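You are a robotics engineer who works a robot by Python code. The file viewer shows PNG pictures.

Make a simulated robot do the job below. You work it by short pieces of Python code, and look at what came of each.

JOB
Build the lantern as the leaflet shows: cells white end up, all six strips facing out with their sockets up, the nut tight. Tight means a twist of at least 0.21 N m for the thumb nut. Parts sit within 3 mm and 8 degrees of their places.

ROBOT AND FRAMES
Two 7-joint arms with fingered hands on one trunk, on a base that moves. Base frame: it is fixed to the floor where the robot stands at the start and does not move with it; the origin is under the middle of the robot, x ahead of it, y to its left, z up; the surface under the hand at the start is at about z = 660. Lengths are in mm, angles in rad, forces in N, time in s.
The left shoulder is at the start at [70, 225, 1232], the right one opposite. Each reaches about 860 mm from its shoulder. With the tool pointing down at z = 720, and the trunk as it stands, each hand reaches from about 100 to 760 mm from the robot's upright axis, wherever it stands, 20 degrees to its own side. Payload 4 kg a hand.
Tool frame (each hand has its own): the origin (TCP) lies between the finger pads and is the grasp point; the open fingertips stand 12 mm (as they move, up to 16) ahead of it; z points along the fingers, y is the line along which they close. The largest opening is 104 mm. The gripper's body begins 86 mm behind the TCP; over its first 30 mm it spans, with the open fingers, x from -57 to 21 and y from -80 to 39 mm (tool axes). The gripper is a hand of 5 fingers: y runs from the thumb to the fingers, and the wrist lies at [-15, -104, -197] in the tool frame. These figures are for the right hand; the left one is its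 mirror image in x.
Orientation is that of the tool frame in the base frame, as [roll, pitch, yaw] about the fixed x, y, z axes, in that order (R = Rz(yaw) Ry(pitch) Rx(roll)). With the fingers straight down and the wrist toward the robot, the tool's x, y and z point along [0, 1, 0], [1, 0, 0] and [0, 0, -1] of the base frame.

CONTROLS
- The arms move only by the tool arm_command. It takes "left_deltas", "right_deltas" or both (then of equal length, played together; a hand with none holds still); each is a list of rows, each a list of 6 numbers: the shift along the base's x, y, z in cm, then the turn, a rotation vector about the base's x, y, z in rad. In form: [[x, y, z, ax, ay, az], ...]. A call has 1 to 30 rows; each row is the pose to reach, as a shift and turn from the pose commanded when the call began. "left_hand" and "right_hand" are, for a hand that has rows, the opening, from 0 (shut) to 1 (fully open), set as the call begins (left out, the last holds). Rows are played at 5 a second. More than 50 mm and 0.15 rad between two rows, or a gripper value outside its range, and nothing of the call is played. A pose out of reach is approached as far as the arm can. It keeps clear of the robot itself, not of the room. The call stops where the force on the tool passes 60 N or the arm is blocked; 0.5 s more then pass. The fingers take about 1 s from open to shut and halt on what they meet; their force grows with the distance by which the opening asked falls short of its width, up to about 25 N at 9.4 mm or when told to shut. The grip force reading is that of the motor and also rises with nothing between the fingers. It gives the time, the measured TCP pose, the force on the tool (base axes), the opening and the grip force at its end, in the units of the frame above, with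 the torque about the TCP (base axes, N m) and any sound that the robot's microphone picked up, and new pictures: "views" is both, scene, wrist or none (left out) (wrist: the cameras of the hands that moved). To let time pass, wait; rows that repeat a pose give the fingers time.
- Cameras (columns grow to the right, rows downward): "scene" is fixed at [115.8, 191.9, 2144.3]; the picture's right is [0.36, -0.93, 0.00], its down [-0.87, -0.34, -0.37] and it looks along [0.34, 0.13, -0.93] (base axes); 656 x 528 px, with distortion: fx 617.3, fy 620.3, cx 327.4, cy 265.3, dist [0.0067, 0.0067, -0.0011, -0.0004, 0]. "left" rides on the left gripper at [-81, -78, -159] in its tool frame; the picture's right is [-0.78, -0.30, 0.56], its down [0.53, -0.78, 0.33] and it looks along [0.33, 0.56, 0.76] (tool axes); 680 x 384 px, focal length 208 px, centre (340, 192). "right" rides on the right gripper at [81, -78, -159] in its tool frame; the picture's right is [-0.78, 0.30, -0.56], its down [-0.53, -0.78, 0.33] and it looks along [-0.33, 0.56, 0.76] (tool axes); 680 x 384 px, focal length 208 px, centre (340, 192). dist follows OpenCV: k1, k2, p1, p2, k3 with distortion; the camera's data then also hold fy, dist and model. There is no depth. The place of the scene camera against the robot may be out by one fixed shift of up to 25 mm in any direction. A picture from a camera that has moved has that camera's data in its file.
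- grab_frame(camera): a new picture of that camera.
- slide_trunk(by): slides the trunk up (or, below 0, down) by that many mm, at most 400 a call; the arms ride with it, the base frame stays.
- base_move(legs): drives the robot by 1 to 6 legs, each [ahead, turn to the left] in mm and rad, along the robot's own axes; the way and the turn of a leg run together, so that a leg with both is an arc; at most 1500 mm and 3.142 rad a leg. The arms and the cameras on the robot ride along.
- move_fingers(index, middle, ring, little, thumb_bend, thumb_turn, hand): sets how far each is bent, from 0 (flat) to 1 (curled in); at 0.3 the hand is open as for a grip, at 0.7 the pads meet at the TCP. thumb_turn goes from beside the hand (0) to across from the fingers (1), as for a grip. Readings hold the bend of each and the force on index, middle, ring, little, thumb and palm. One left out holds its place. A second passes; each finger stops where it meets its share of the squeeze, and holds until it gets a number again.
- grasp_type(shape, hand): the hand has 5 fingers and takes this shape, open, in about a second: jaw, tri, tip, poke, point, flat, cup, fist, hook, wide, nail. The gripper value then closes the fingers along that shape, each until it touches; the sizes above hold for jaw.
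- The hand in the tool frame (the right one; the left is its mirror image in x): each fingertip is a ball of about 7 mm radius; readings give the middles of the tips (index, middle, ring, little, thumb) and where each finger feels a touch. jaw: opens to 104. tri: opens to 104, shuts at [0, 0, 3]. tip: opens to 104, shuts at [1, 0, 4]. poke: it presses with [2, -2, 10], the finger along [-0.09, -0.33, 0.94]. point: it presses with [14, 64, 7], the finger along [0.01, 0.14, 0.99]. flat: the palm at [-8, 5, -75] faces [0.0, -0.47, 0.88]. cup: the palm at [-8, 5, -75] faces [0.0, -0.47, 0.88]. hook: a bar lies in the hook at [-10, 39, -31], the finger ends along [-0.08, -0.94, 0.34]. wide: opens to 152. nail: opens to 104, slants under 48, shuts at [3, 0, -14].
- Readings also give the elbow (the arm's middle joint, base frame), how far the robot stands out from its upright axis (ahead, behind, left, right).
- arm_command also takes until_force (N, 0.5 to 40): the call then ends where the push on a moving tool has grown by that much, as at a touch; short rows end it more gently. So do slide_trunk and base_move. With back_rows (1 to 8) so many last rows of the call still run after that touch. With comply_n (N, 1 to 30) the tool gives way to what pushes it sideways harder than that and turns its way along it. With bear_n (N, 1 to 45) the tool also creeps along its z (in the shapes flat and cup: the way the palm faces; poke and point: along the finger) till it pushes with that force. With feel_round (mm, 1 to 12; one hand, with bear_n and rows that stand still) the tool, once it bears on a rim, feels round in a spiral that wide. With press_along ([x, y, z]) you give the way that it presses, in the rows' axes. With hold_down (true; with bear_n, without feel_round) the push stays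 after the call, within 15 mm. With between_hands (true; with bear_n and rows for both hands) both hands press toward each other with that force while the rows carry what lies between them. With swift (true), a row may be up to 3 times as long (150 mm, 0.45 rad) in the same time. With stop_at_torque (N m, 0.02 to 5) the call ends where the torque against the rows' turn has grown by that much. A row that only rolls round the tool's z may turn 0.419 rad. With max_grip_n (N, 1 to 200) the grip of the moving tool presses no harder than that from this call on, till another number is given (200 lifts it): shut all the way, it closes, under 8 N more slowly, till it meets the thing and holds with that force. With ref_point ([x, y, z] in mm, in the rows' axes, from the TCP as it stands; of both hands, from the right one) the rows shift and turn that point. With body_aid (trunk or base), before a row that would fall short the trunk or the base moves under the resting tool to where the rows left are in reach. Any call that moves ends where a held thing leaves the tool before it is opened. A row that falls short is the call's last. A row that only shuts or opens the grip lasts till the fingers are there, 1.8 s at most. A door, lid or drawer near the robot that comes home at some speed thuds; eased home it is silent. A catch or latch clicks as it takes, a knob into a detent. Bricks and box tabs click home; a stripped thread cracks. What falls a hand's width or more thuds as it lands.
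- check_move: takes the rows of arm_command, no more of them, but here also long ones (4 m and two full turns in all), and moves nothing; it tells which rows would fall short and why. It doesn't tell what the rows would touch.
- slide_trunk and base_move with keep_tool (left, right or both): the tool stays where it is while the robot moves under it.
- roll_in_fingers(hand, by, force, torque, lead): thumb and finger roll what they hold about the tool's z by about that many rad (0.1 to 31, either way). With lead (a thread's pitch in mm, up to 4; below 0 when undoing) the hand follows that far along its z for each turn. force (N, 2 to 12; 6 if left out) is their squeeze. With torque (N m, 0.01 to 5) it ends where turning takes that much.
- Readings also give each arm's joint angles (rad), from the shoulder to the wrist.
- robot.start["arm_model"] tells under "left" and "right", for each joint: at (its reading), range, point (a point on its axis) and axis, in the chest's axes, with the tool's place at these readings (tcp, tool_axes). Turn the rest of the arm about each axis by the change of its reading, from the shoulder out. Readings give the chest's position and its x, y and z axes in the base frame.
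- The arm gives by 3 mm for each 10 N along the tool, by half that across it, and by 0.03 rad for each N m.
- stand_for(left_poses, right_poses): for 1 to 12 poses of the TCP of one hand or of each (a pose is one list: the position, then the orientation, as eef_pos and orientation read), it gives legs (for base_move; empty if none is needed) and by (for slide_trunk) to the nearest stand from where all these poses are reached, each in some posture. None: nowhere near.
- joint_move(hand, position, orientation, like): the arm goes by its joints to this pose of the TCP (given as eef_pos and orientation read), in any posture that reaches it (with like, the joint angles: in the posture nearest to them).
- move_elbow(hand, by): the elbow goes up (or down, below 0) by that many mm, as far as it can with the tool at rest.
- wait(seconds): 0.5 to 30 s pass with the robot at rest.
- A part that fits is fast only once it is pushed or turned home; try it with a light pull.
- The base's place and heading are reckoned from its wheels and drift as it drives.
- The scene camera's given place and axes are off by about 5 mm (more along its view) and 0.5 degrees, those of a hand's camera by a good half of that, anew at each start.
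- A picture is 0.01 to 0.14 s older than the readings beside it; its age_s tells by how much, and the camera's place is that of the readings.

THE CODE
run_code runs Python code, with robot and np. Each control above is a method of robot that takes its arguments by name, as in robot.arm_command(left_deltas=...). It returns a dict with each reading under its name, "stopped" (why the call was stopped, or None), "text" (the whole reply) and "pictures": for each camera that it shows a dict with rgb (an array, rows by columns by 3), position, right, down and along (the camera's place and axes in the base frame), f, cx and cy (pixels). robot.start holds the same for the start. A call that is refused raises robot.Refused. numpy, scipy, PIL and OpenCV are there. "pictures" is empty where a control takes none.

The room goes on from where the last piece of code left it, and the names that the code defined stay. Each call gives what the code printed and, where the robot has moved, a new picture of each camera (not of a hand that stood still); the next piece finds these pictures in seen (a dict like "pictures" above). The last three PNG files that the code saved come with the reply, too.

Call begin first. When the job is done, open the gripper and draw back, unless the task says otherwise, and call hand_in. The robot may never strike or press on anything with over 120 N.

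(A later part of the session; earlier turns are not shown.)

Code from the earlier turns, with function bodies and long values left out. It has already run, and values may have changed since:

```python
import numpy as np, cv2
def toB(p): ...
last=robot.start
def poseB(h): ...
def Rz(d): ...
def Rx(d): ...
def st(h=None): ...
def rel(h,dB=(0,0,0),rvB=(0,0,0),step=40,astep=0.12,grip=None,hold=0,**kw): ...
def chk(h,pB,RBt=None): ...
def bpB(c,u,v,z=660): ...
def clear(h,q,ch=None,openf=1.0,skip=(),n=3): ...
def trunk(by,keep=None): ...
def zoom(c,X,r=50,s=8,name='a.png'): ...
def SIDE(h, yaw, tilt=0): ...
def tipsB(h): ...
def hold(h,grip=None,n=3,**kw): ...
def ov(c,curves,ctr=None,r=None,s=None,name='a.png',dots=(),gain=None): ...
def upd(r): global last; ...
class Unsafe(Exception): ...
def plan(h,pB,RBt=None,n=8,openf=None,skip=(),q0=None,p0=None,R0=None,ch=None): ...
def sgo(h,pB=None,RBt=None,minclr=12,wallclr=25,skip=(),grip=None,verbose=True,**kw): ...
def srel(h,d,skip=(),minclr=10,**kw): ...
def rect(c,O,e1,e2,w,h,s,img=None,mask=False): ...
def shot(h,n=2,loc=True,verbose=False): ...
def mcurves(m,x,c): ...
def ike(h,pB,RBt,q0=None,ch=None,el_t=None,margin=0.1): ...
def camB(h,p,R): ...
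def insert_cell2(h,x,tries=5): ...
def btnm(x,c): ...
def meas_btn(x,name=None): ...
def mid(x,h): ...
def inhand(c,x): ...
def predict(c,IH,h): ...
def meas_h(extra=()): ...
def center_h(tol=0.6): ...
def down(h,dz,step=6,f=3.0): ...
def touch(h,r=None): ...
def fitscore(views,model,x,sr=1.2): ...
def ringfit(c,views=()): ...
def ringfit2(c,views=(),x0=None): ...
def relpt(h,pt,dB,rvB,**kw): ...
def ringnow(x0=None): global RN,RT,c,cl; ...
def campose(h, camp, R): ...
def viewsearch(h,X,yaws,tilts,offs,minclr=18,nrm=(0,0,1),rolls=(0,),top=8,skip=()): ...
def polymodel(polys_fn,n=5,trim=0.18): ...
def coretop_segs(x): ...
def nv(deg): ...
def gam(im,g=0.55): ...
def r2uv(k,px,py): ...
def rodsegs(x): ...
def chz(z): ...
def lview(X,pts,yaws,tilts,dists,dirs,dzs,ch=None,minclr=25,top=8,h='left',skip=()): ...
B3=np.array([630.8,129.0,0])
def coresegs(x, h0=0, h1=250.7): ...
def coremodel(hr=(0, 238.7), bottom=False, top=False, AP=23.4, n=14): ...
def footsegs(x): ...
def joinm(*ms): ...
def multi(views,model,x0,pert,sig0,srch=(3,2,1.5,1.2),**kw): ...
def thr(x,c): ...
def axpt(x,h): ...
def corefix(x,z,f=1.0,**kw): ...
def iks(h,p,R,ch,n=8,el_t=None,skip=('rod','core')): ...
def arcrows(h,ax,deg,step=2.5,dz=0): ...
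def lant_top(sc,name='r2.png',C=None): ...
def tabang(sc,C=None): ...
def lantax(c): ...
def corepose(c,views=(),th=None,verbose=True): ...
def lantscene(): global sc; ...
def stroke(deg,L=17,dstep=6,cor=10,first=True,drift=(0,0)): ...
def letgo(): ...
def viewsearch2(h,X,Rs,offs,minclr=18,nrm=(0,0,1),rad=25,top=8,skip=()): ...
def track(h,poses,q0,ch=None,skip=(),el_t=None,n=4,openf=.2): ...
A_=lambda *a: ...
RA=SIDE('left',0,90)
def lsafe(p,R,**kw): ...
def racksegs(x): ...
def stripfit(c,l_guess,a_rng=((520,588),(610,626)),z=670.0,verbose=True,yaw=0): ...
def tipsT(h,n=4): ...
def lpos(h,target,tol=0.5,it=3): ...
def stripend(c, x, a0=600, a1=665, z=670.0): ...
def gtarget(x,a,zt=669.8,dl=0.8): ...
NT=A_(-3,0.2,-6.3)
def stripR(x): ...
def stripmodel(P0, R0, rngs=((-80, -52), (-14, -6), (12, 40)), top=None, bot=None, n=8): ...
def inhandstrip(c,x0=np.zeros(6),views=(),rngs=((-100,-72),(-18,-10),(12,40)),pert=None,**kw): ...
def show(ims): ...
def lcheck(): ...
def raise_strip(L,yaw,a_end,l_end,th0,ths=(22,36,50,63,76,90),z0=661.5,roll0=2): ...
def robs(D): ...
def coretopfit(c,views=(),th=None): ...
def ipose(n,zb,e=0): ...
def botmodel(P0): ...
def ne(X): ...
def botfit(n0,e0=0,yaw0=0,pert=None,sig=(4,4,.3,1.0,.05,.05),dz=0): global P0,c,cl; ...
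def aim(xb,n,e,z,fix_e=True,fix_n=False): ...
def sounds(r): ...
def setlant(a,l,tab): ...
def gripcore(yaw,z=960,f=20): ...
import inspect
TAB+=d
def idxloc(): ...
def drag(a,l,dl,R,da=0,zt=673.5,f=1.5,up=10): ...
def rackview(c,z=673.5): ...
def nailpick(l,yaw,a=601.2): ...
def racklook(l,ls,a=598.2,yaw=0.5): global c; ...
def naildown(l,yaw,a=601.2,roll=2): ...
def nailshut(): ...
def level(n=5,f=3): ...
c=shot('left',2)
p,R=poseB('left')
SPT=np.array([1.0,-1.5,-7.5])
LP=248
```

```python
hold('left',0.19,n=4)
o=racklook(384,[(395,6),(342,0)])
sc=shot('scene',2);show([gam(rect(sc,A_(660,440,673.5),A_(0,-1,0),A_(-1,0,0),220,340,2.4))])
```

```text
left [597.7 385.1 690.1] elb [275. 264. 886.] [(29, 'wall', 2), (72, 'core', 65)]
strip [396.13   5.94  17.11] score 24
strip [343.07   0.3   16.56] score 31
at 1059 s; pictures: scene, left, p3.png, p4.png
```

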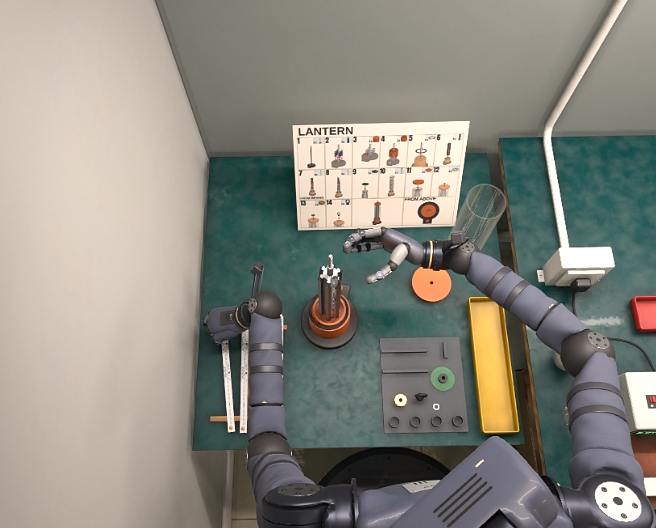

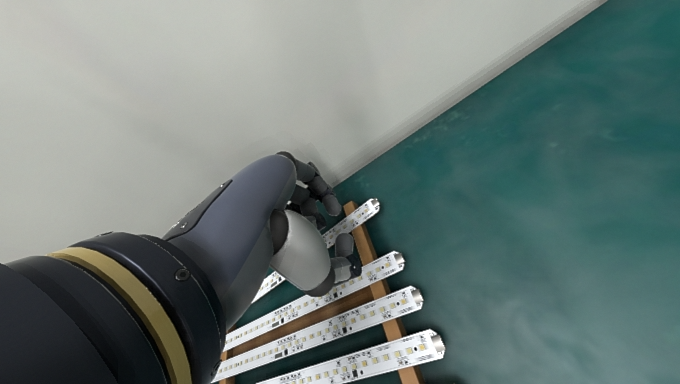

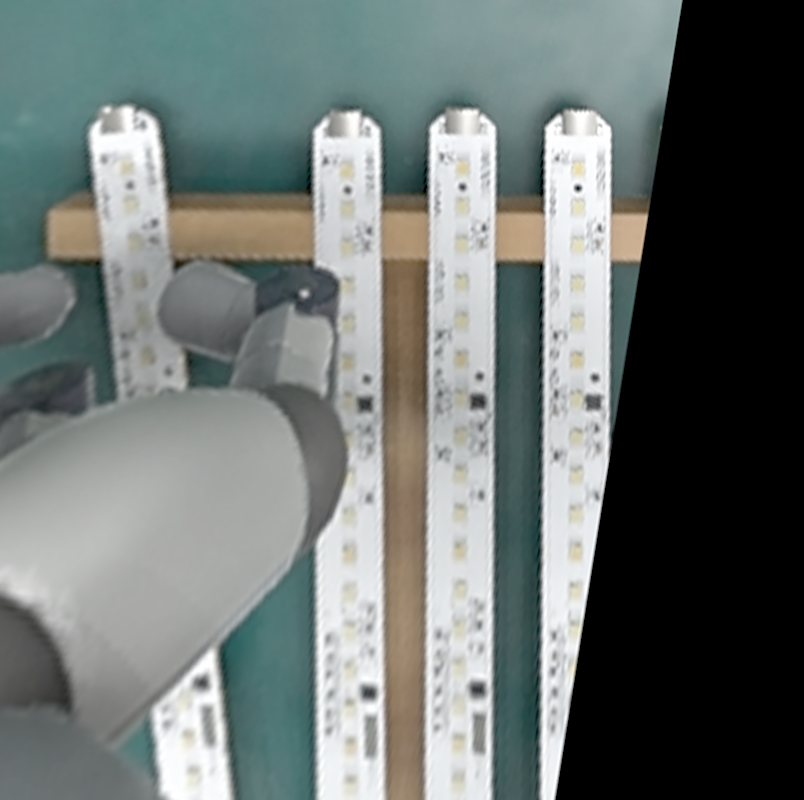

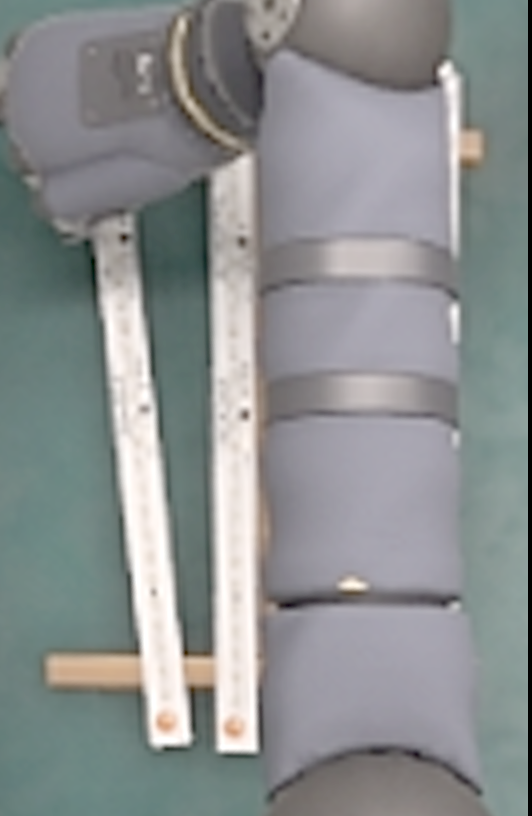

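```python
def nailbeside(l600,yaw,a=617,zt=662.2,roll=0.4):
    RP=Rz(yaw)@Rx(roll)@RA;l=l600+(a-600)*np.tan(np.radians(yaw));G=A_(a,l,672)-RP@NT;G[2]=zt
    sgo('left',G+[0,0,11],RP,skip=('strips','table'),minclr=-5,wallclr=2,until_force=3,step=8,grip=0.22)
    lpos('left',G+[0,0,8],tol=0.5,it=3);p,R=poseB('left');print(p.round(1),'roll',np.degrees(np.arcsin(R[2,1])).round(1))
    r=rel('left',G-p,step=1.5,until_force=1.5,hold=2);print(r['stopped'],poseB('left')[0].round(1),G.round(1));touch('left')
    if r['stopped']:raise Unsafe('touch')
    p,R=poseB('left');print('roll',np.degrees(np.arcsin(R[2,1])).round(1),tipsB('left')[[0,4]].round(1))
    return G
G=nailbeside(396.1,5.9)
c=shot('left',2);p,R=poseB('left');show([gam(zoom(c,p+R@SPT,r=50,s=8,name=None))])
```

```text
left [614.1 395.5 673.7] elb [303. 261. 901.] [(14, 'wall', 2), (84, 'core', 65)]
[614.  397.2 670.1] roll 0.5
None [614.4 398.7 661.3] [614.  397.4 662.2]
[] gap 22.5 ff [0.0, 0.0, 0.0, 0.1, 0.0, 0.0] tips [-3.0, 18.9, -12.7] [-2.3, -19.7, -15.6]
roll 0.5 [[615.6 417.6 674.2]
 [618.6 379.1 676.7]]
at 1064 s; pictures: scene, left, p5.png
```

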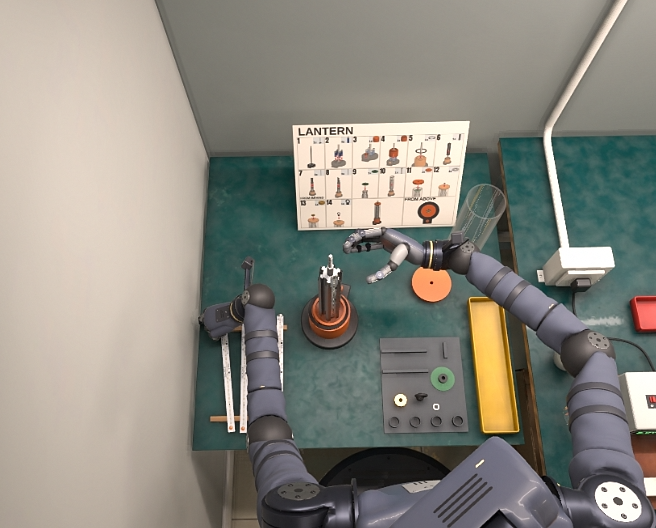

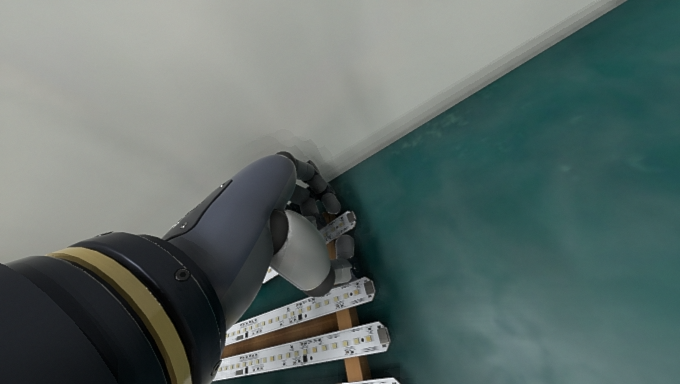

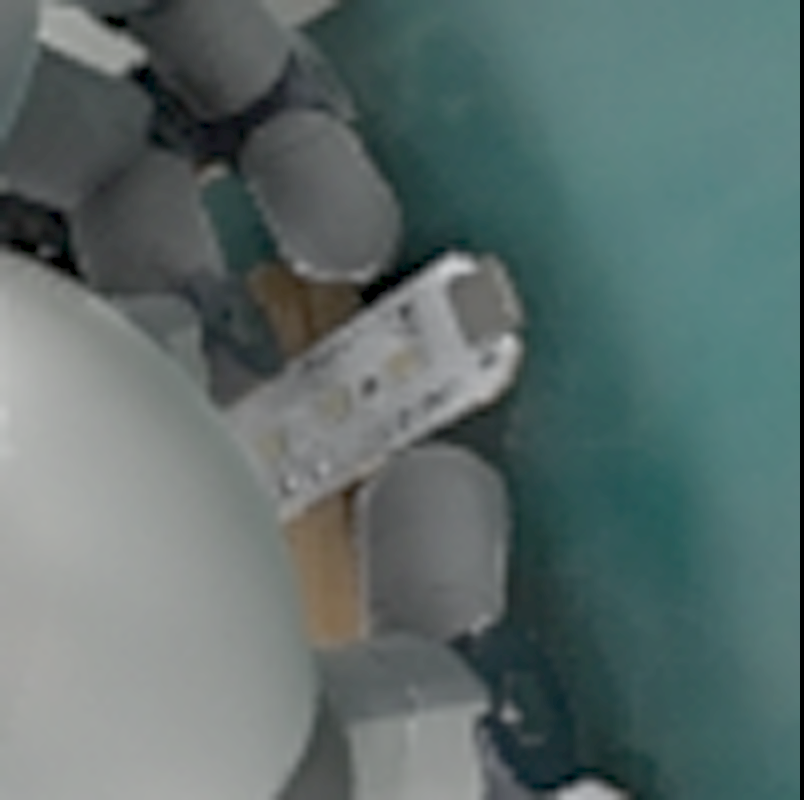

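```python
r=hold('left',0.0,n=6,max_grip_n=5);touch('left');st('left')
c=shot('left',2);p,R=poseB('left');show([gam(zoom(c,p+R@SPT,r=50,s=8,name=None))])
```

```text
['left_touch: [[-4.2, 6.5, -8.9], -, -, -, [-1.8, -9.5, -8.2]]'] gap 9.0 ff [7.0, 0.0, 0.1, 0.0, 5.5, 0.0] tips [-2.7, 11.2, -13.1] [-2.5, -14.8, -14.0]
left B [614.82 398.15 662.6 ] z [-0.005, 0.009, -1.0] y [-0.094, 0.995, 0.01] F [ 0.47 -0.95  2.6 ] T [-0.02, 0.02, -0.01] gap 9.0 gf 5.5 ff [7.0, 0.0, 0.1, 0.0, 5.5, 0.0] elb [307.31 261.42 900.6 ] q [0.42, 0.22, -0.01, 1.06, -0.46, -1.52, 1.62]
at 1066 s; pictures: scene, left, p6.png
```

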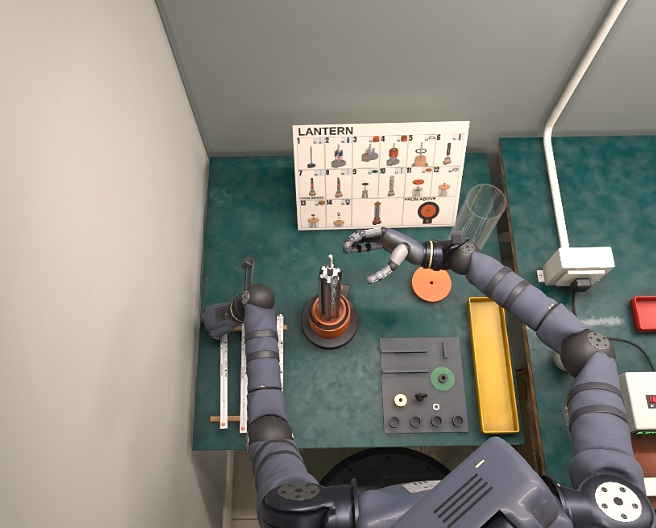

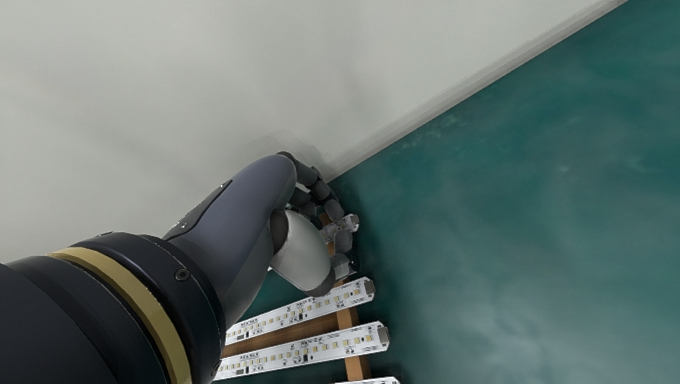

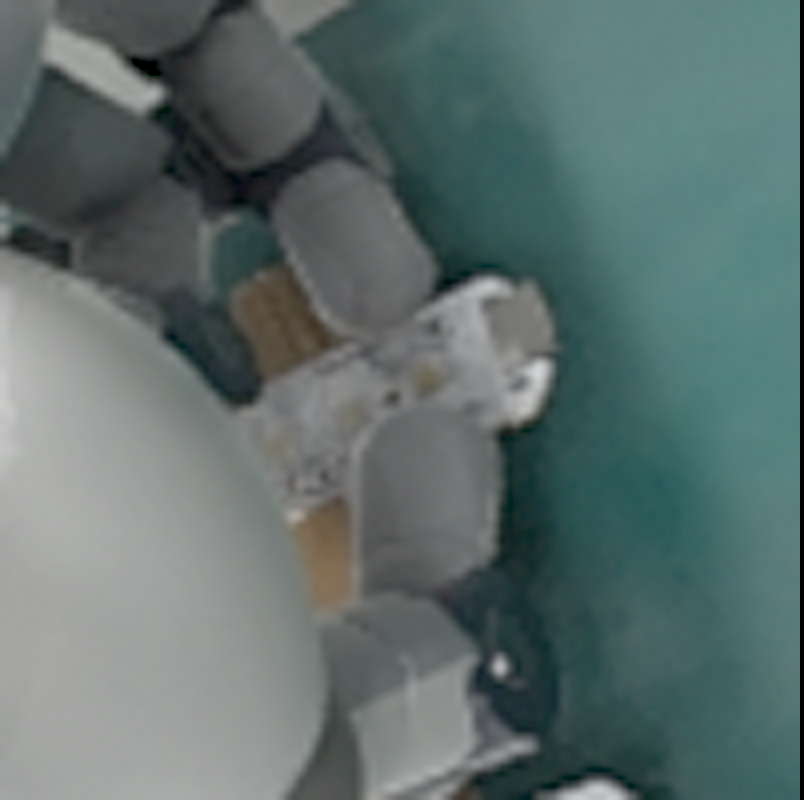

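```python
r=rel('left',[0,0,8],step=4,hold=1);touch('left')
r=hold('left',0.0,n=4,max_grip_n=9);touch('left')
SPT=np.array([-1.0,-1.3,-8.6]);LP=266
raise_strip(LP,5,580,380,2,ths=(10,22,32,42,52,63,76,90),roll0=-0.4)
touch('left')
```

```text
['left_touch: [[-2.5, 5.8, -9.3], -, -, -, [-1.0, -9.4, -8.2]]'] gap 8.9 ff [7.4, 0.1, 0.0, 0.1, 4.3, 0.1] tips [-4.0, 11.4, -13.5] [-2.5, -14.8, -14.0]
['left_touch: [[-1.9, 6.3, -9.4], -, -, -, [0.8, -9.3, -6.8]]'] gap 8.9 ff [7.7, 0.1, 0.1, 0.1, 4.2, 0.0] tips [-4.0, 11.4, -13.5] [-2.5, -14.8, -14.0]
10 [614. 396. 700.] elb [266. 265. 885.] q [ 0.29  0.22  0.03  1.36 -0.46 -1.52  1.65] 8.9 [7.8, 0.0, 0.0, 0.0, 4.3, 0.1]
22 [609. 396. 753.] elb [224. 270. 871.] q [ 0.16  0.24  0.06  1.64 -0.44 -1.49  1.7 ] 8.9 [8.0, 0.1, 0.0, 0.0, 4.3, 0.0]
32 [607. 391. 794.] elb [200. 269. 869.] q [ 0.08  0.23  0.08  1.81 -0.46 -1.44  1.77] 8.9 [7.8, 0.0, 0.0, 0.0, 4.1, 0.0]
42 [605. 392. 833.] elb [180. 265. 868.] q [ 0.01  0.22  0.11  1.94 -0.47 -1.35  1.82] 8.9 [7.7, 0.0, 0.0, 0.0, 4.2, 0.1]
52 [601. 390. 865.] elb [158. 259. 866.] q [-0.05  0.21  0.13  2.03 -0.52 -1.24  1.94] 8.9 [7.4, 0.1, 0.0, 0.1, 4.0, 0.1]
63 [598. 387. 893.] elb [134. 264. 866.] q [-0.13  0.21  0.13  2.09 -0.6  -1.1   2.1 ] 8.8 [11.4, 0.0, 0.1, 0.1, 7.3, 0.0]
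76 [594. 384. 921.] elb [111. 264. 864.] q [-0.2   0.22  0.12  2.1  -0.77 -0.93  2.38] 8.7 [10.8, 0.0, 0.0, 0.0, 8.4, 0.0]
90 [588. 383. 930.] elb [ 90. 248. 866.] q [-0.25  0.17  0.12  2.02 -1.13 -0.74  2.82] 8.3 [11.4, 0.0, 0.1, 0.0, 5.1, 0.0]
['left_touch: [[-3.0, 6.0, -9.3], -, -, -, [0.1, -9.0, -8.2]]'] gap 8.3 ff [11.4, 0.0, 0.1, 0.0, 5.1, 0.0] tips [-3.2, 11.3, -13.9] [-3.5, -13.7, -15.6]
at 1078 s; pictures: scene, left
```

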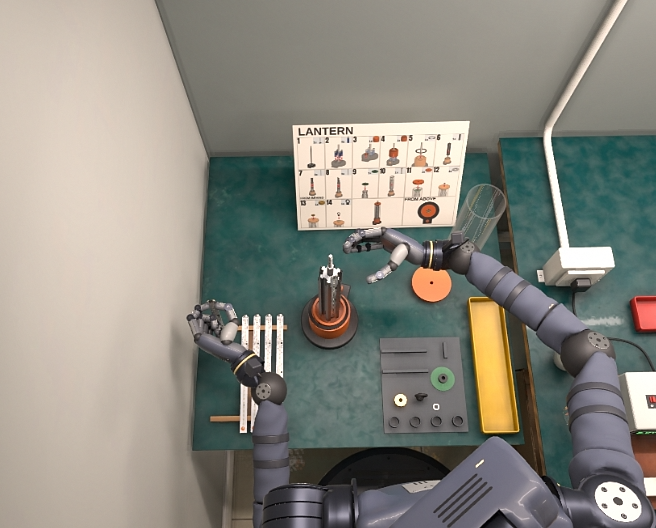

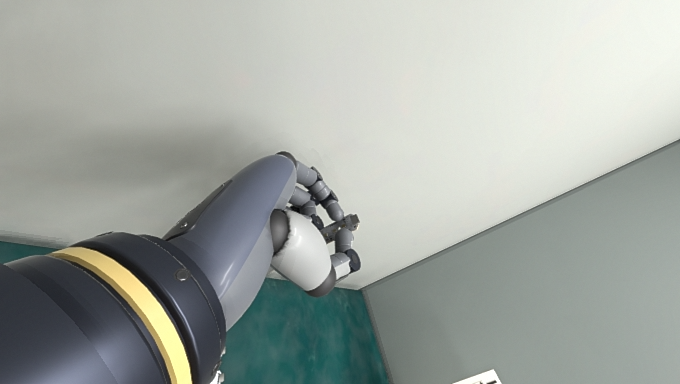

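```python
srel('left',[0,-20,30],skip=('strips',),minclr=5,step=12) if False else rel('left',[0,-20,30],step=12)
print(clear('right',last['right_joint angles'],openf=0.68))
trunk(1410-last['chest position'][2]);st('left');st('right')
hold('right',0.12,n=4)
p_,R_=robs(148);print(p_.round(),plan('right',p_,R_,openf=0.12))
```

```text
[(43, 'core', 13), (56, 'tube', 65), (63, 'rod', 13)]
trunk None 1409.0
left B [ 589.06  362.69 1183.6 ] z [0.996, 0.088, 0.001] y [-0.088, 0.996, 0.002] F [0.67 0.59 0.6 ] T [-0.02, -0.01, 0.01] gap 8.3 gf 4.6 ff [9.5, 0.0, 0.0, 0.0, 3.5, 0.1] elb [ 100.87  248.4  1087.9 ] q [-0.22, 0.16, 0.08, 2.12, -1.07, -0.82, 2.69]
right B [ 651.34   72.68 1192.  ] z [-0.512, 0.859, 0.002] y [0.859, 0.512, 0.004] F [ 0.39 -0.38  0.  ] T [0.01, 0.02, -0.02] gap 71.5 gf 0.0 ff [0.0, 0.0, 0.0, 0.0, 0.0, 0.0] elb [ 429.56 -340.48 1253.  ] q [1.05, 0.3, -1.38, 1.06, -0.19, 0.74, 2.8]
[614.  58. 913.] (array([ 0.98, -0.  , -1.94,  1.26,  0.15, -1.24,  2.74]), np.float64(0.0004314754835487706), array([ 420.74, -241.83, 1219.78]), [(29, 'core', 34, 0.62), (49, 'rod', 34, 0.62), (134, 'lant', 20, 1.0), (191, 'tube', 41, 0.5), (210, 'base', 20, 1.0), (220, 'btn', 13, 1.0), (300, 'bottle', 59, 0.25), (315, 'psu', 64, 0.12)])
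at 1084 s; pictures: scene, right, left
```

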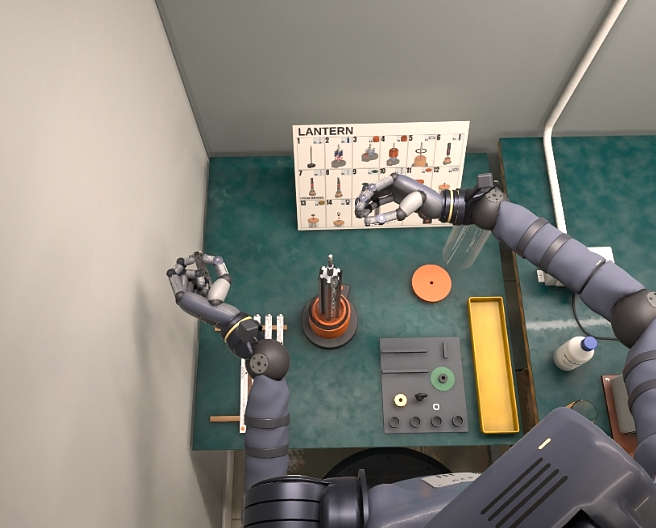

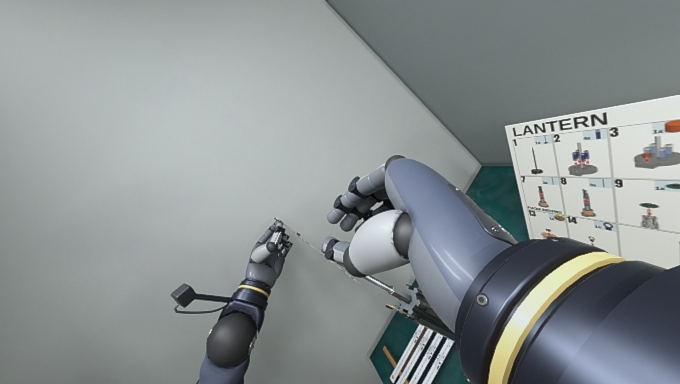

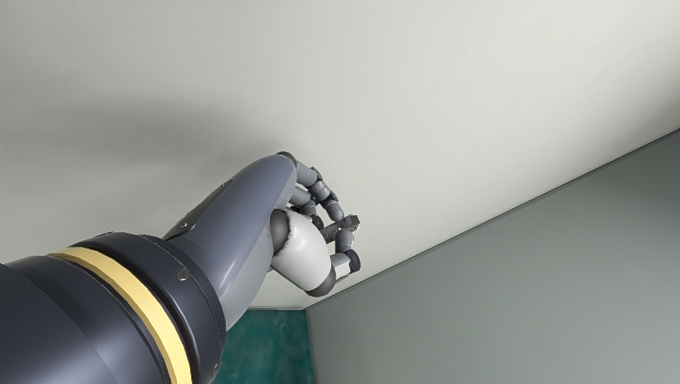

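```python
sgo('right',p_,R_,minclr=15)
c=shot('right',3);xk,m=coretopfit(c,th=(TAB+35)%60);print(xk)
show([gam(zoom(c,np.r_[xk[:3]],r=60,s=7,name=None))])
```

```text
right [614.4  59.5 914.8] elb [ 395. -251. 1188.] [(29, 'core', 34), (49, 'rod', 34)]
best [ 613.39  132.58 1002.53   35.19] score 35 of 122
[ 613.39  132.58 1002.53   35.19]
at 1087 s; pictures: scene, right, p0.png
```

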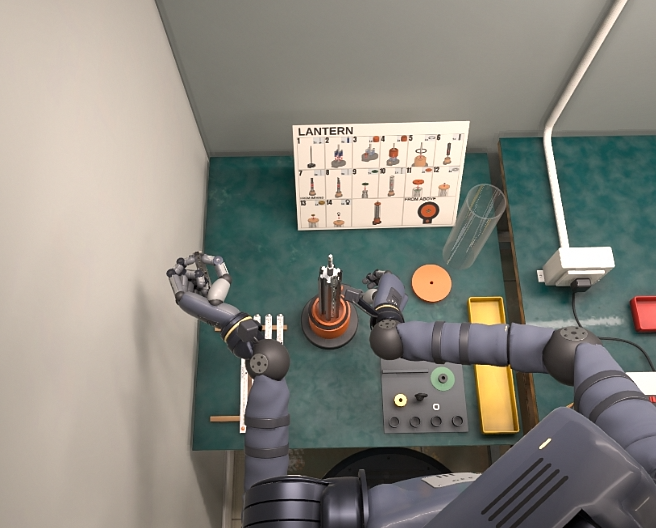

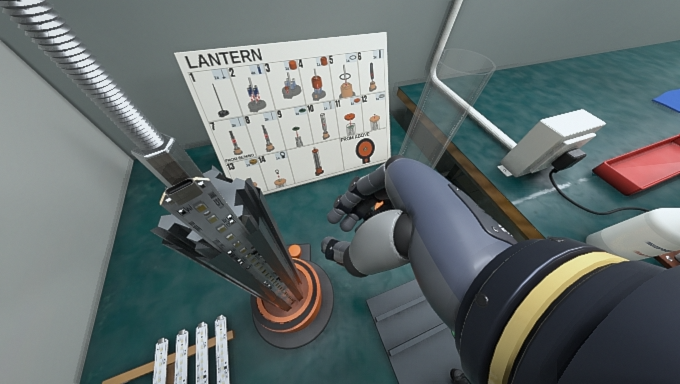

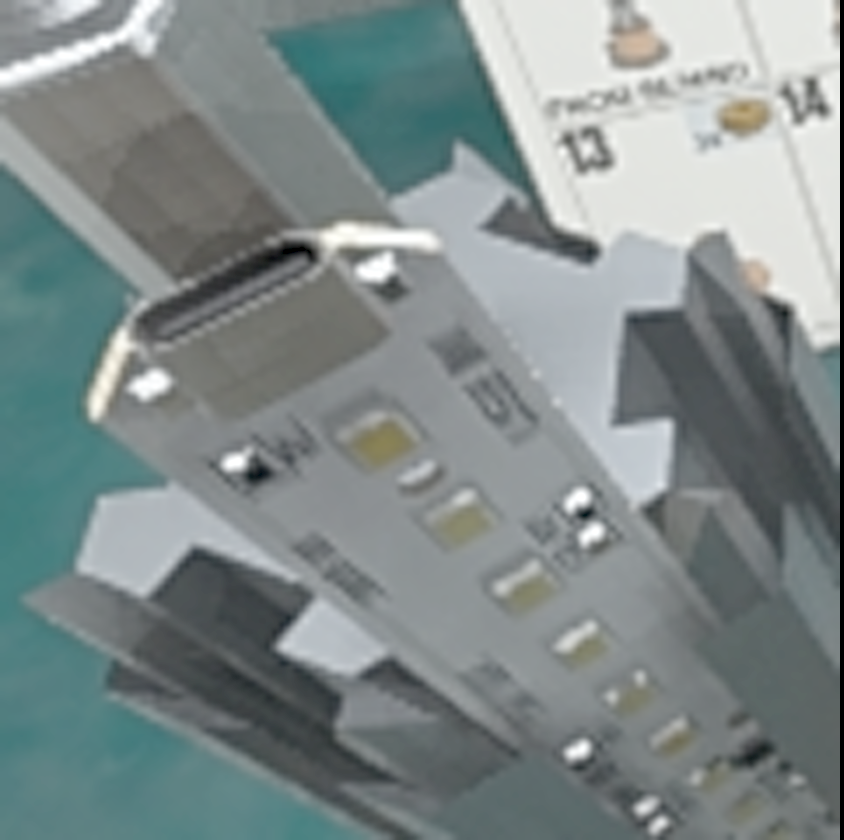

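```python
def coretopfit2(c,D0,filled=(60,),views=(),ctr=None):
    # D0: rough angle of the empty face; filled: offsets of faces that hold strips
    def segs(x):
        return coretop_segs(np.r_[x[:3],x[3]-30,6.22,14.25,5.11,18.43])
    m0=polymodel(segs)
    def m(x,c):
        P_,Pn,V=m0(x,c);cp=toB(c['position']);V=V&(np.hypot(*(P_[:,:2]-x[:2]).T)>10)
        d=P_[:,:2]-cp[:2];t=((x[:2]-cp[:2])@d.T)/(d*d).sum(1);dist=np.linalg.norm(cp[:2]+d*t[:,None]-x[:2],axis=1)
        V=V&~((t<1)&(dist<8.5))
        for o in filled:
            n=nv(x[3]+o);e=nv(x[3]+o+90);C=np.r_[x[:2],0]+19.3*n;d3=P_-cp;t=((C-cp)@n)/(d3@n);X=cp+d3*t[:,None]
            V=V&~((t>0)&(t<1.01)&(np.abs((X-C)@e)<9.6)&(X[:,2]<1041))
        return P_,Pn,V
    ctr=B3 if ctr is None else ctr
    x=multi([c]+list(views),m,[ctr[0],ctr[1],1004.5,D0],[(0,0),(-2,0),(2,0),(0,2),(0,-2),(0,0,0,4),(0,0,0,-4)],[3,3,.5,4]);return x,m
xk,m=coretopfit2(c,152);print(xk)
show([ov(c,mcurves(m,xk,c),ctr=xk[:3],r=62,s=7,name=None,gain=0.7)])
```

```text
best [ 613.79  132.38 1004.86  140.07] score 66 of 76
[ 613.79  132.38 1004.86  140.07]
at 1087 s; pictures: p1.png
```

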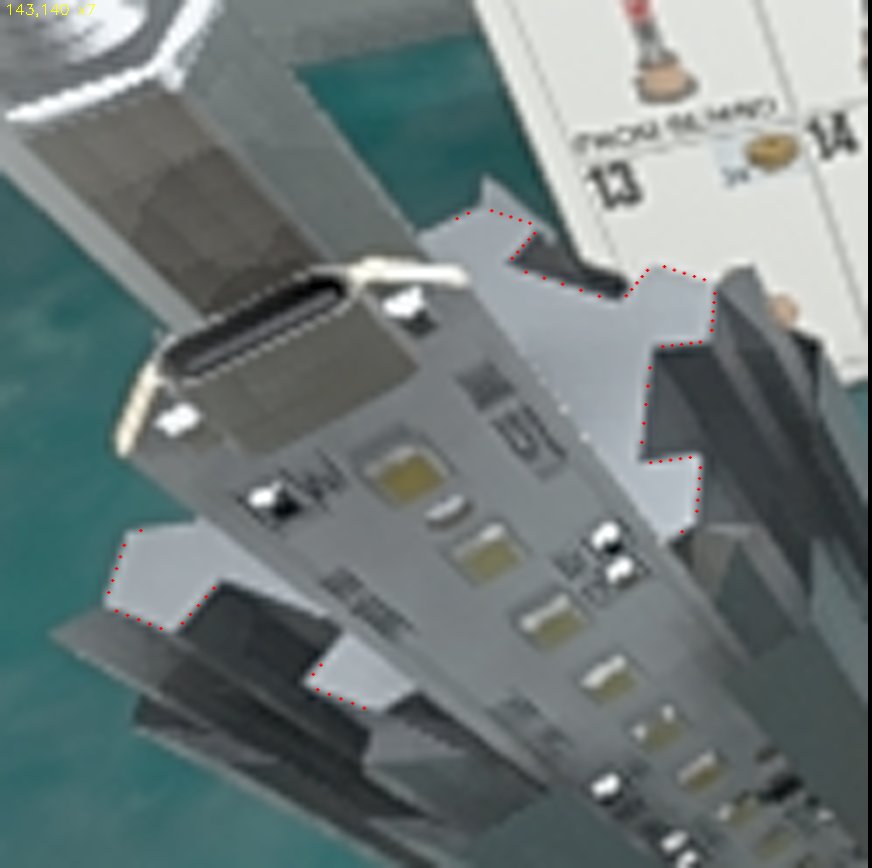

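```python
CT=xk[:3].copy();D=xk[3];TAB=344.;setlant(CT[0],CT[1],TAB);print(B3)
V1=(A_(590,300,LP+1020),SIDE('left',-20,0))
print(plan('left',*V1,openf=0.1))
q,e,el=ike('left',*V1);
for n_,zb in((40,1015),(21,1010),(21,970)):
    p_,R_=ipose(n_,zb);q,e,el=ike('left',p_,R_,q0=q);print(p_.round(),q.round(2),round(e,1),el.round(),clear('left',q,openf=0.1))
chk('left',*V1)
```

```text
[613.79 132.38   0.  ]
(array([-0.24,  0.59,  0.09,  2.4 , -0.41, -0.85,  2.47]), np.float64(0.00016681806787888624), array([ 107.85,  374.63, 1139.82]), [(28, 'wall', 64, 1.0), (196, 'rod', 44, 0.12), (204, 'core', 44, 0.12), (412, 'lant', 44, 0.12), (421, 'strips', 57, 0.12), (435, 'table', 64, 0.38)])
[ 591.  154. 1280.] [-0.15  0.18 -0.04  2.41 -0.03 -0.68  1.77] 1.8 [ 123.  250. 1087.] [(153, 'wall', 64), (154, 'rod', 25), (196, 'core', 22)]
[ 605.  141. 1275.] [-0.11  0.19 -0.09  2.37 -0.11 -0.69  1.83] 0.0 [ 137.  250. 1086.] [(142, 'rod', 22), (153, 'wall', 64), (187, 'core', 22)]
[ 605.  141. 1235.] [-0.19  0.19 -0.1   2.29 -0.18 -0.53  1.89] 0.0 [ 113.  250. 1088.] [(106, 'rod', 25), (148, 'core', 22), (153, 'wall', 64)]
every row is in reach
at 1087 s; pictures: scene
```

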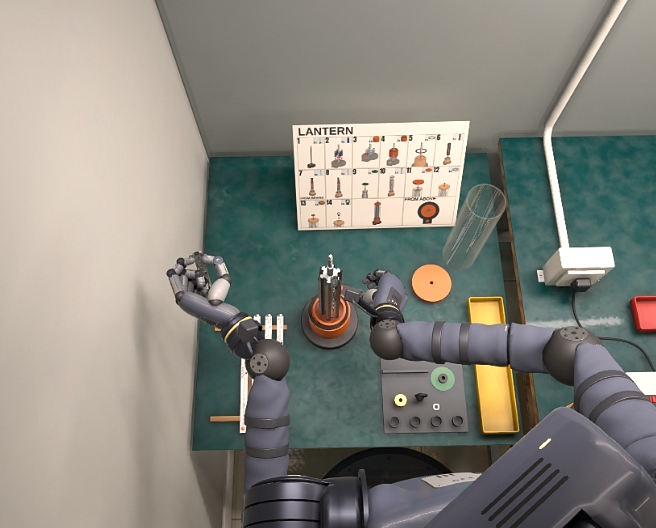

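```python
trunk(1438-last['chest position'][2],'right')
sgo('left',A_(590,270,LP+1020),SIDE('left',-8,0),step=20,astep=0.06,wallclr=20);print(lcheck())
sgo('left',*ipose(60,1017),step=15,astep=0.06,wallclr=20);print(lcheck());touch('left')
c=shot('right',2);p,R=poseB('left');P0=p+R@SPT;print(ne(P0))
show([ov(c,[np.array([P0-[0,0,LP-50],P0-[0,0,LP]])],ctr=P0-[0,0,LP-10],r=90,s=5,name=None,gain=0.7)])
```

```text
trunk None 1434.6
left [ 589.9  270.8 1286.5] elb [ 119.  271. 1120.] [(132, 'wall', 64), (210, 'rod', 26)]
[ 119.1   270.85 1119.8 ]
left [ 574.2  164.8 1281.5] elb [ 106.  358. 1158.] [(43, 'wall', 64), (165, 'rod', 25)]
[ 106.04  357.79 1157.6 ]
['left_touch: [[-2.0, 5.8, -9.6], -, -, -, [0.3, -8.6, -7.3]]'] gap 8.3 ff [8.0, 0.0, 0.0, 0.1, 3.9, 0.1] tips [-3.6, 9.5, -13.9] [-2.8, -14.5, -14.8]
[  59.8    1.8 1282.5]
at 1092 s; pictures: scene, left, p2.png
```

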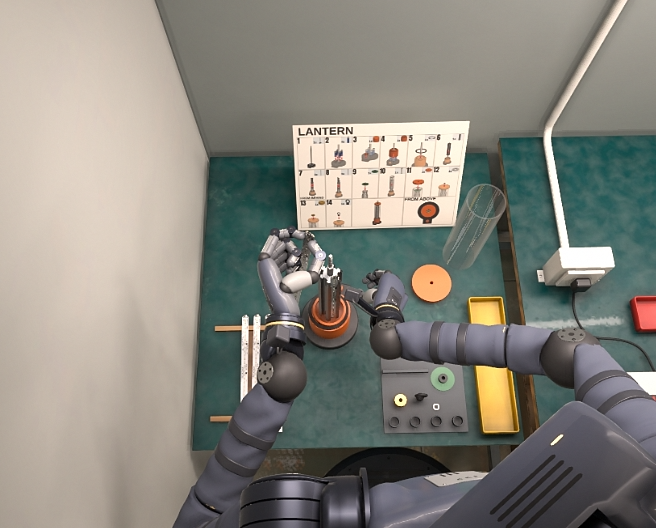

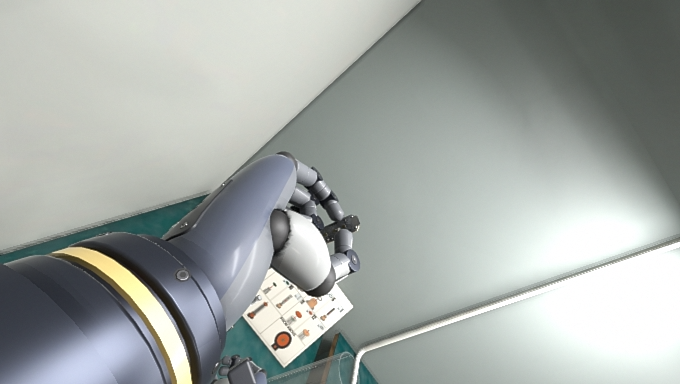

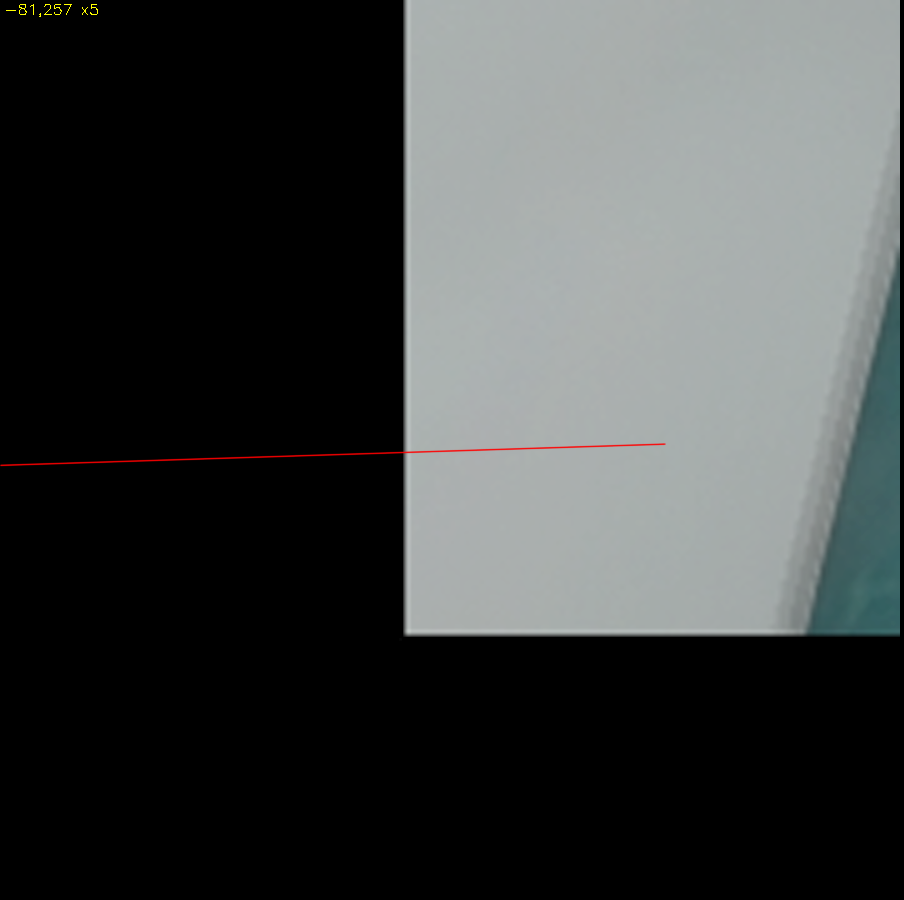

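```python
upd(robot.move_elbow(hand='left',by=-35));print(lcheck(),np.round(last['left_joint angles'],2),last['left_finger forces'])
c=shot('right',2);show([gam(cv2.resize(c['rgb'],None,fx=2,fy=2,interpolation=cv2.INTER_CUBIC))])
```

```text
[  87.97  289.52 1130.1 ] [-0.28  0.3  -0.05  2.41 -0.17 -0.57  1.99] [8.9, 0.1, 0.1, 0.0, 4.7, 0.0]
at 1093 s; pictures: scene, p3.png
```

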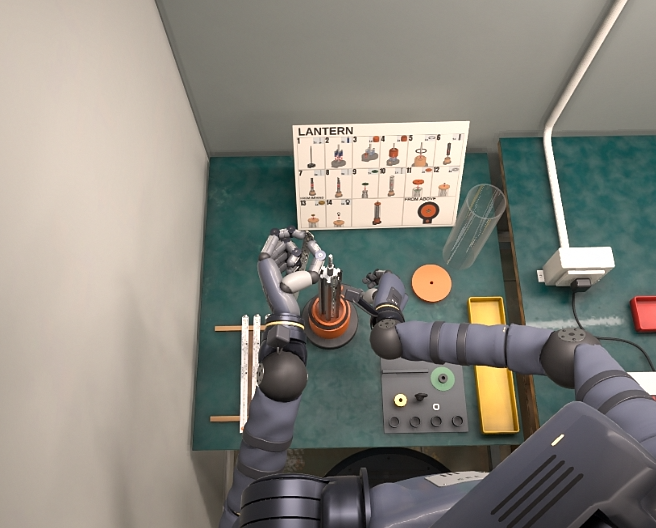

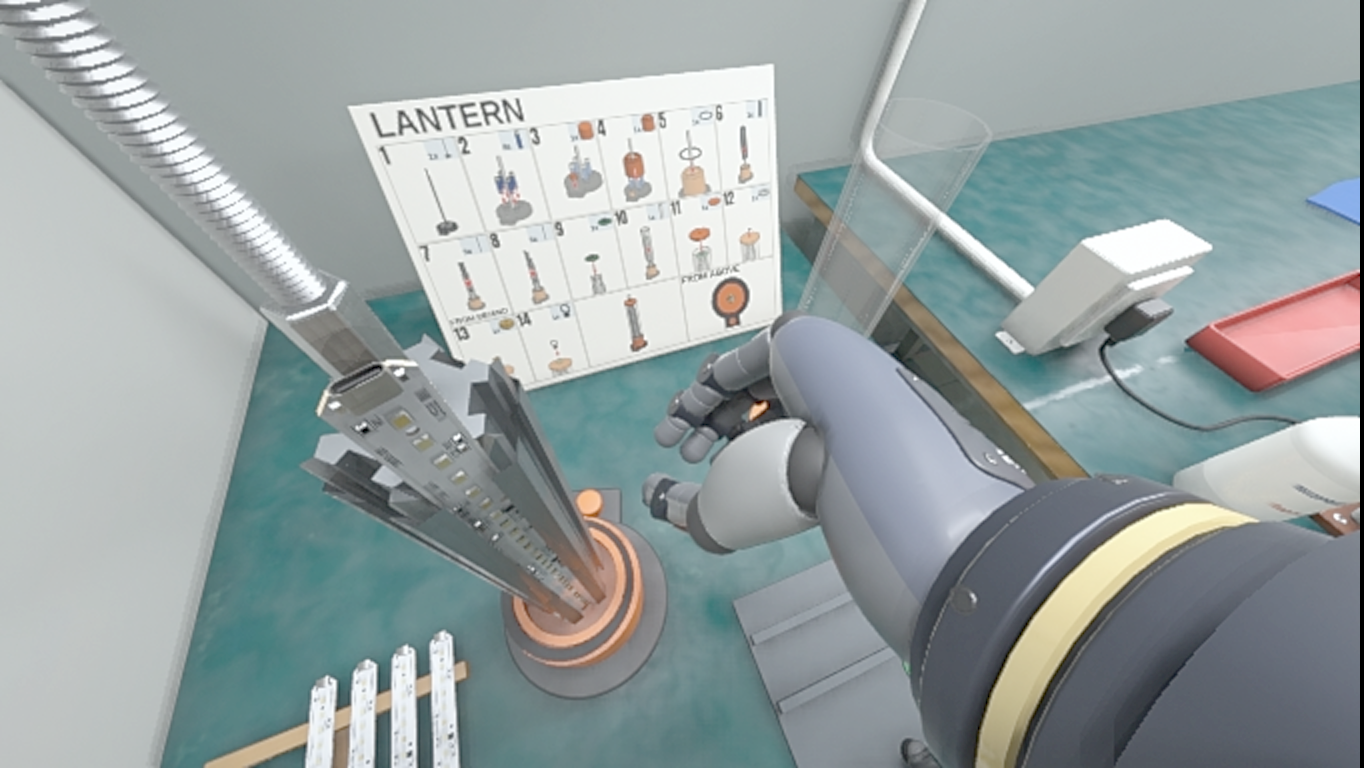

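```python
sc=shot('scene',3);cl=shot('left',2);p,R=poseB('left');P0=p+R@SPT
ln=[np.array([P0,P0-[0,0,LP]])]
show([ov(sc,ln,ctr=P0-[0,0,LP/2],r=45,s=9,name=None,gain=0.7),ov(cl,ln,ctr=(260,290),r=100,s=4,name=None,gain=0.6)])
```

```text
at 1093 s; pictures: p4.png
```

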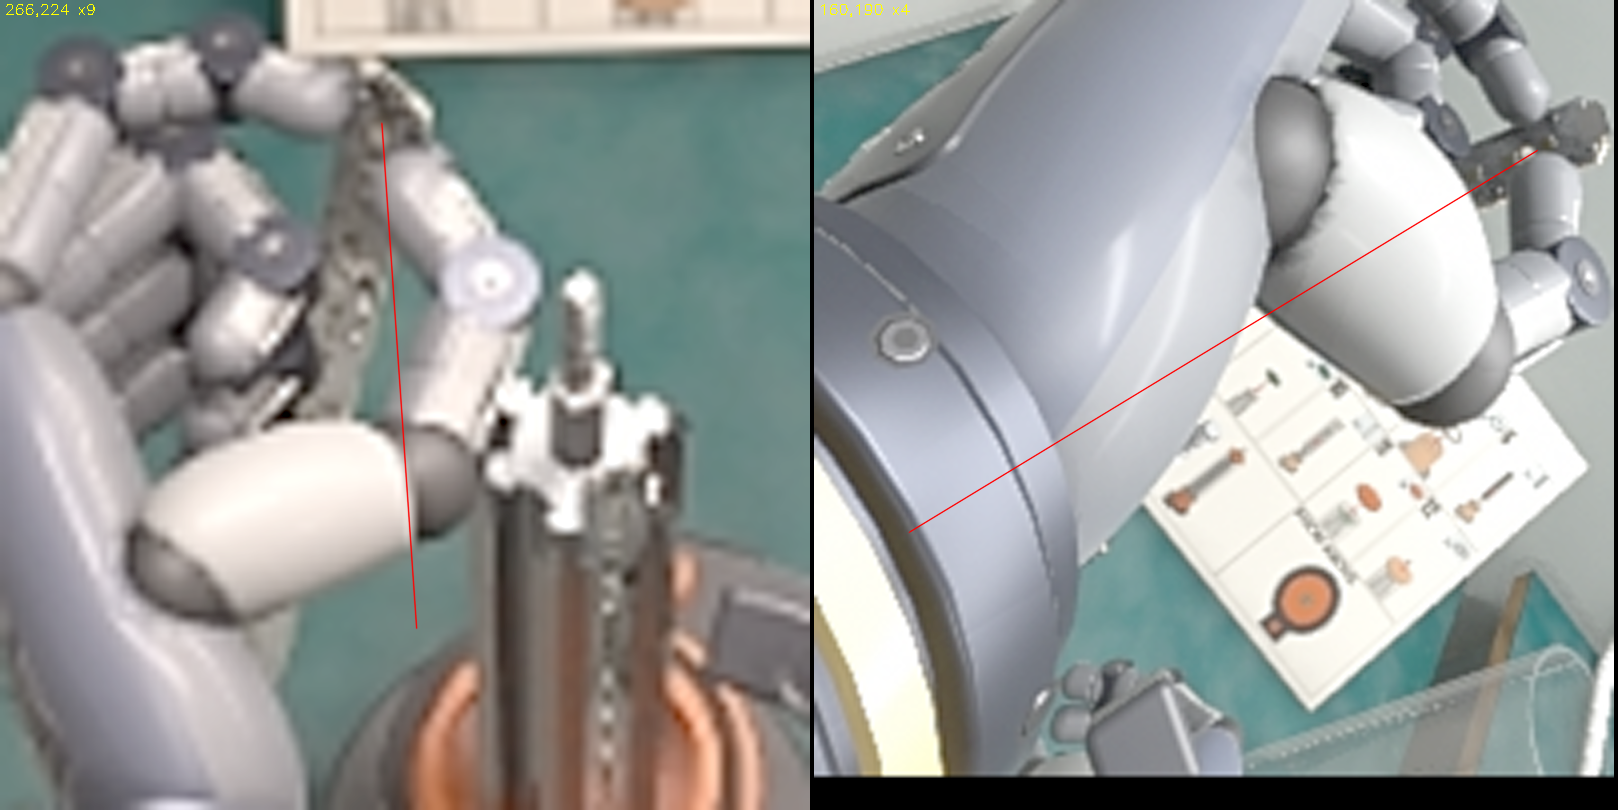

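```python
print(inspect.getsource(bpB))
for uv in((295.4,300.7),(295,298)):
    X=bpB(sc,uv,P0[2]-LP+5);print(np.round(X,1),ne(np.ravel(X)))
```

```text
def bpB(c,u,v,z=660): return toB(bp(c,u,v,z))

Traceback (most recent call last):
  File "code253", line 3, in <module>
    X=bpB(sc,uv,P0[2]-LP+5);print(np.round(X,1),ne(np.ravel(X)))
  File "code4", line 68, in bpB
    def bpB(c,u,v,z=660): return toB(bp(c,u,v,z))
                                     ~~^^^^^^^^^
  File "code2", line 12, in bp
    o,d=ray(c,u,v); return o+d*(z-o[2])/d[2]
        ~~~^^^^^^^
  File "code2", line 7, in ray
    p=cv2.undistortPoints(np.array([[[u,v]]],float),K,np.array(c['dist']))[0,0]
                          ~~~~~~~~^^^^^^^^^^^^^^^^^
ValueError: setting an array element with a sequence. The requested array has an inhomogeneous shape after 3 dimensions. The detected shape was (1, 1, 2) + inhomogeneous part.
at 1093 s; pictures: none, as the robot has not moved
```

```python
for uv in((295.4,300.7),(295,298)):
    X=bpB(sc,uv[0],uv[1],P0[2]-LP+5);print(np.round(X,1),ne(np.ravel(X)))
```

```text
[ 551.7  202.  1021.6] [  92.3  -13.5 1021.6]
[ 557.2  202.8 1021.6] [  88.5  -17.7 1021.6]
at 1093 s; pictures: none, as the robot has not moved
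```

```python
rv=np.cross([0,0,-1.],17*nv(D+90)-24*nv(D))/LP
relpt('left',P0,-22*nv(D),rv,step=4,astep=0.02,hold=2);print(lcheck());touch('left')
c=shot('right',2);p,R=poseB('left');P0=p+R@SPT;print(ne(P0))
show([ov(c,[np.array([P0-[0,0,LP-50],P0-[0,0,LP]])],ctr=(110,230),r=110,s=4,name=None,gain=0.7)])
```

```text
[ 102.05  256.25 1119.4 ]
['left_touch: [[-2.1, 6.9, -7.9], -, -, -, [0.7, -9.5, -8.4]]'] gap 8.2 ff [8.9, 0.0, 0.0, 0.0, 4.7, 0.1] tips [-3.4, 12.0, -13.8] [-2.8, -14.5, -14.8]
[  37.5    1.3 1282.2]
at 1095 s; pictures: scene, left, p5.png
```

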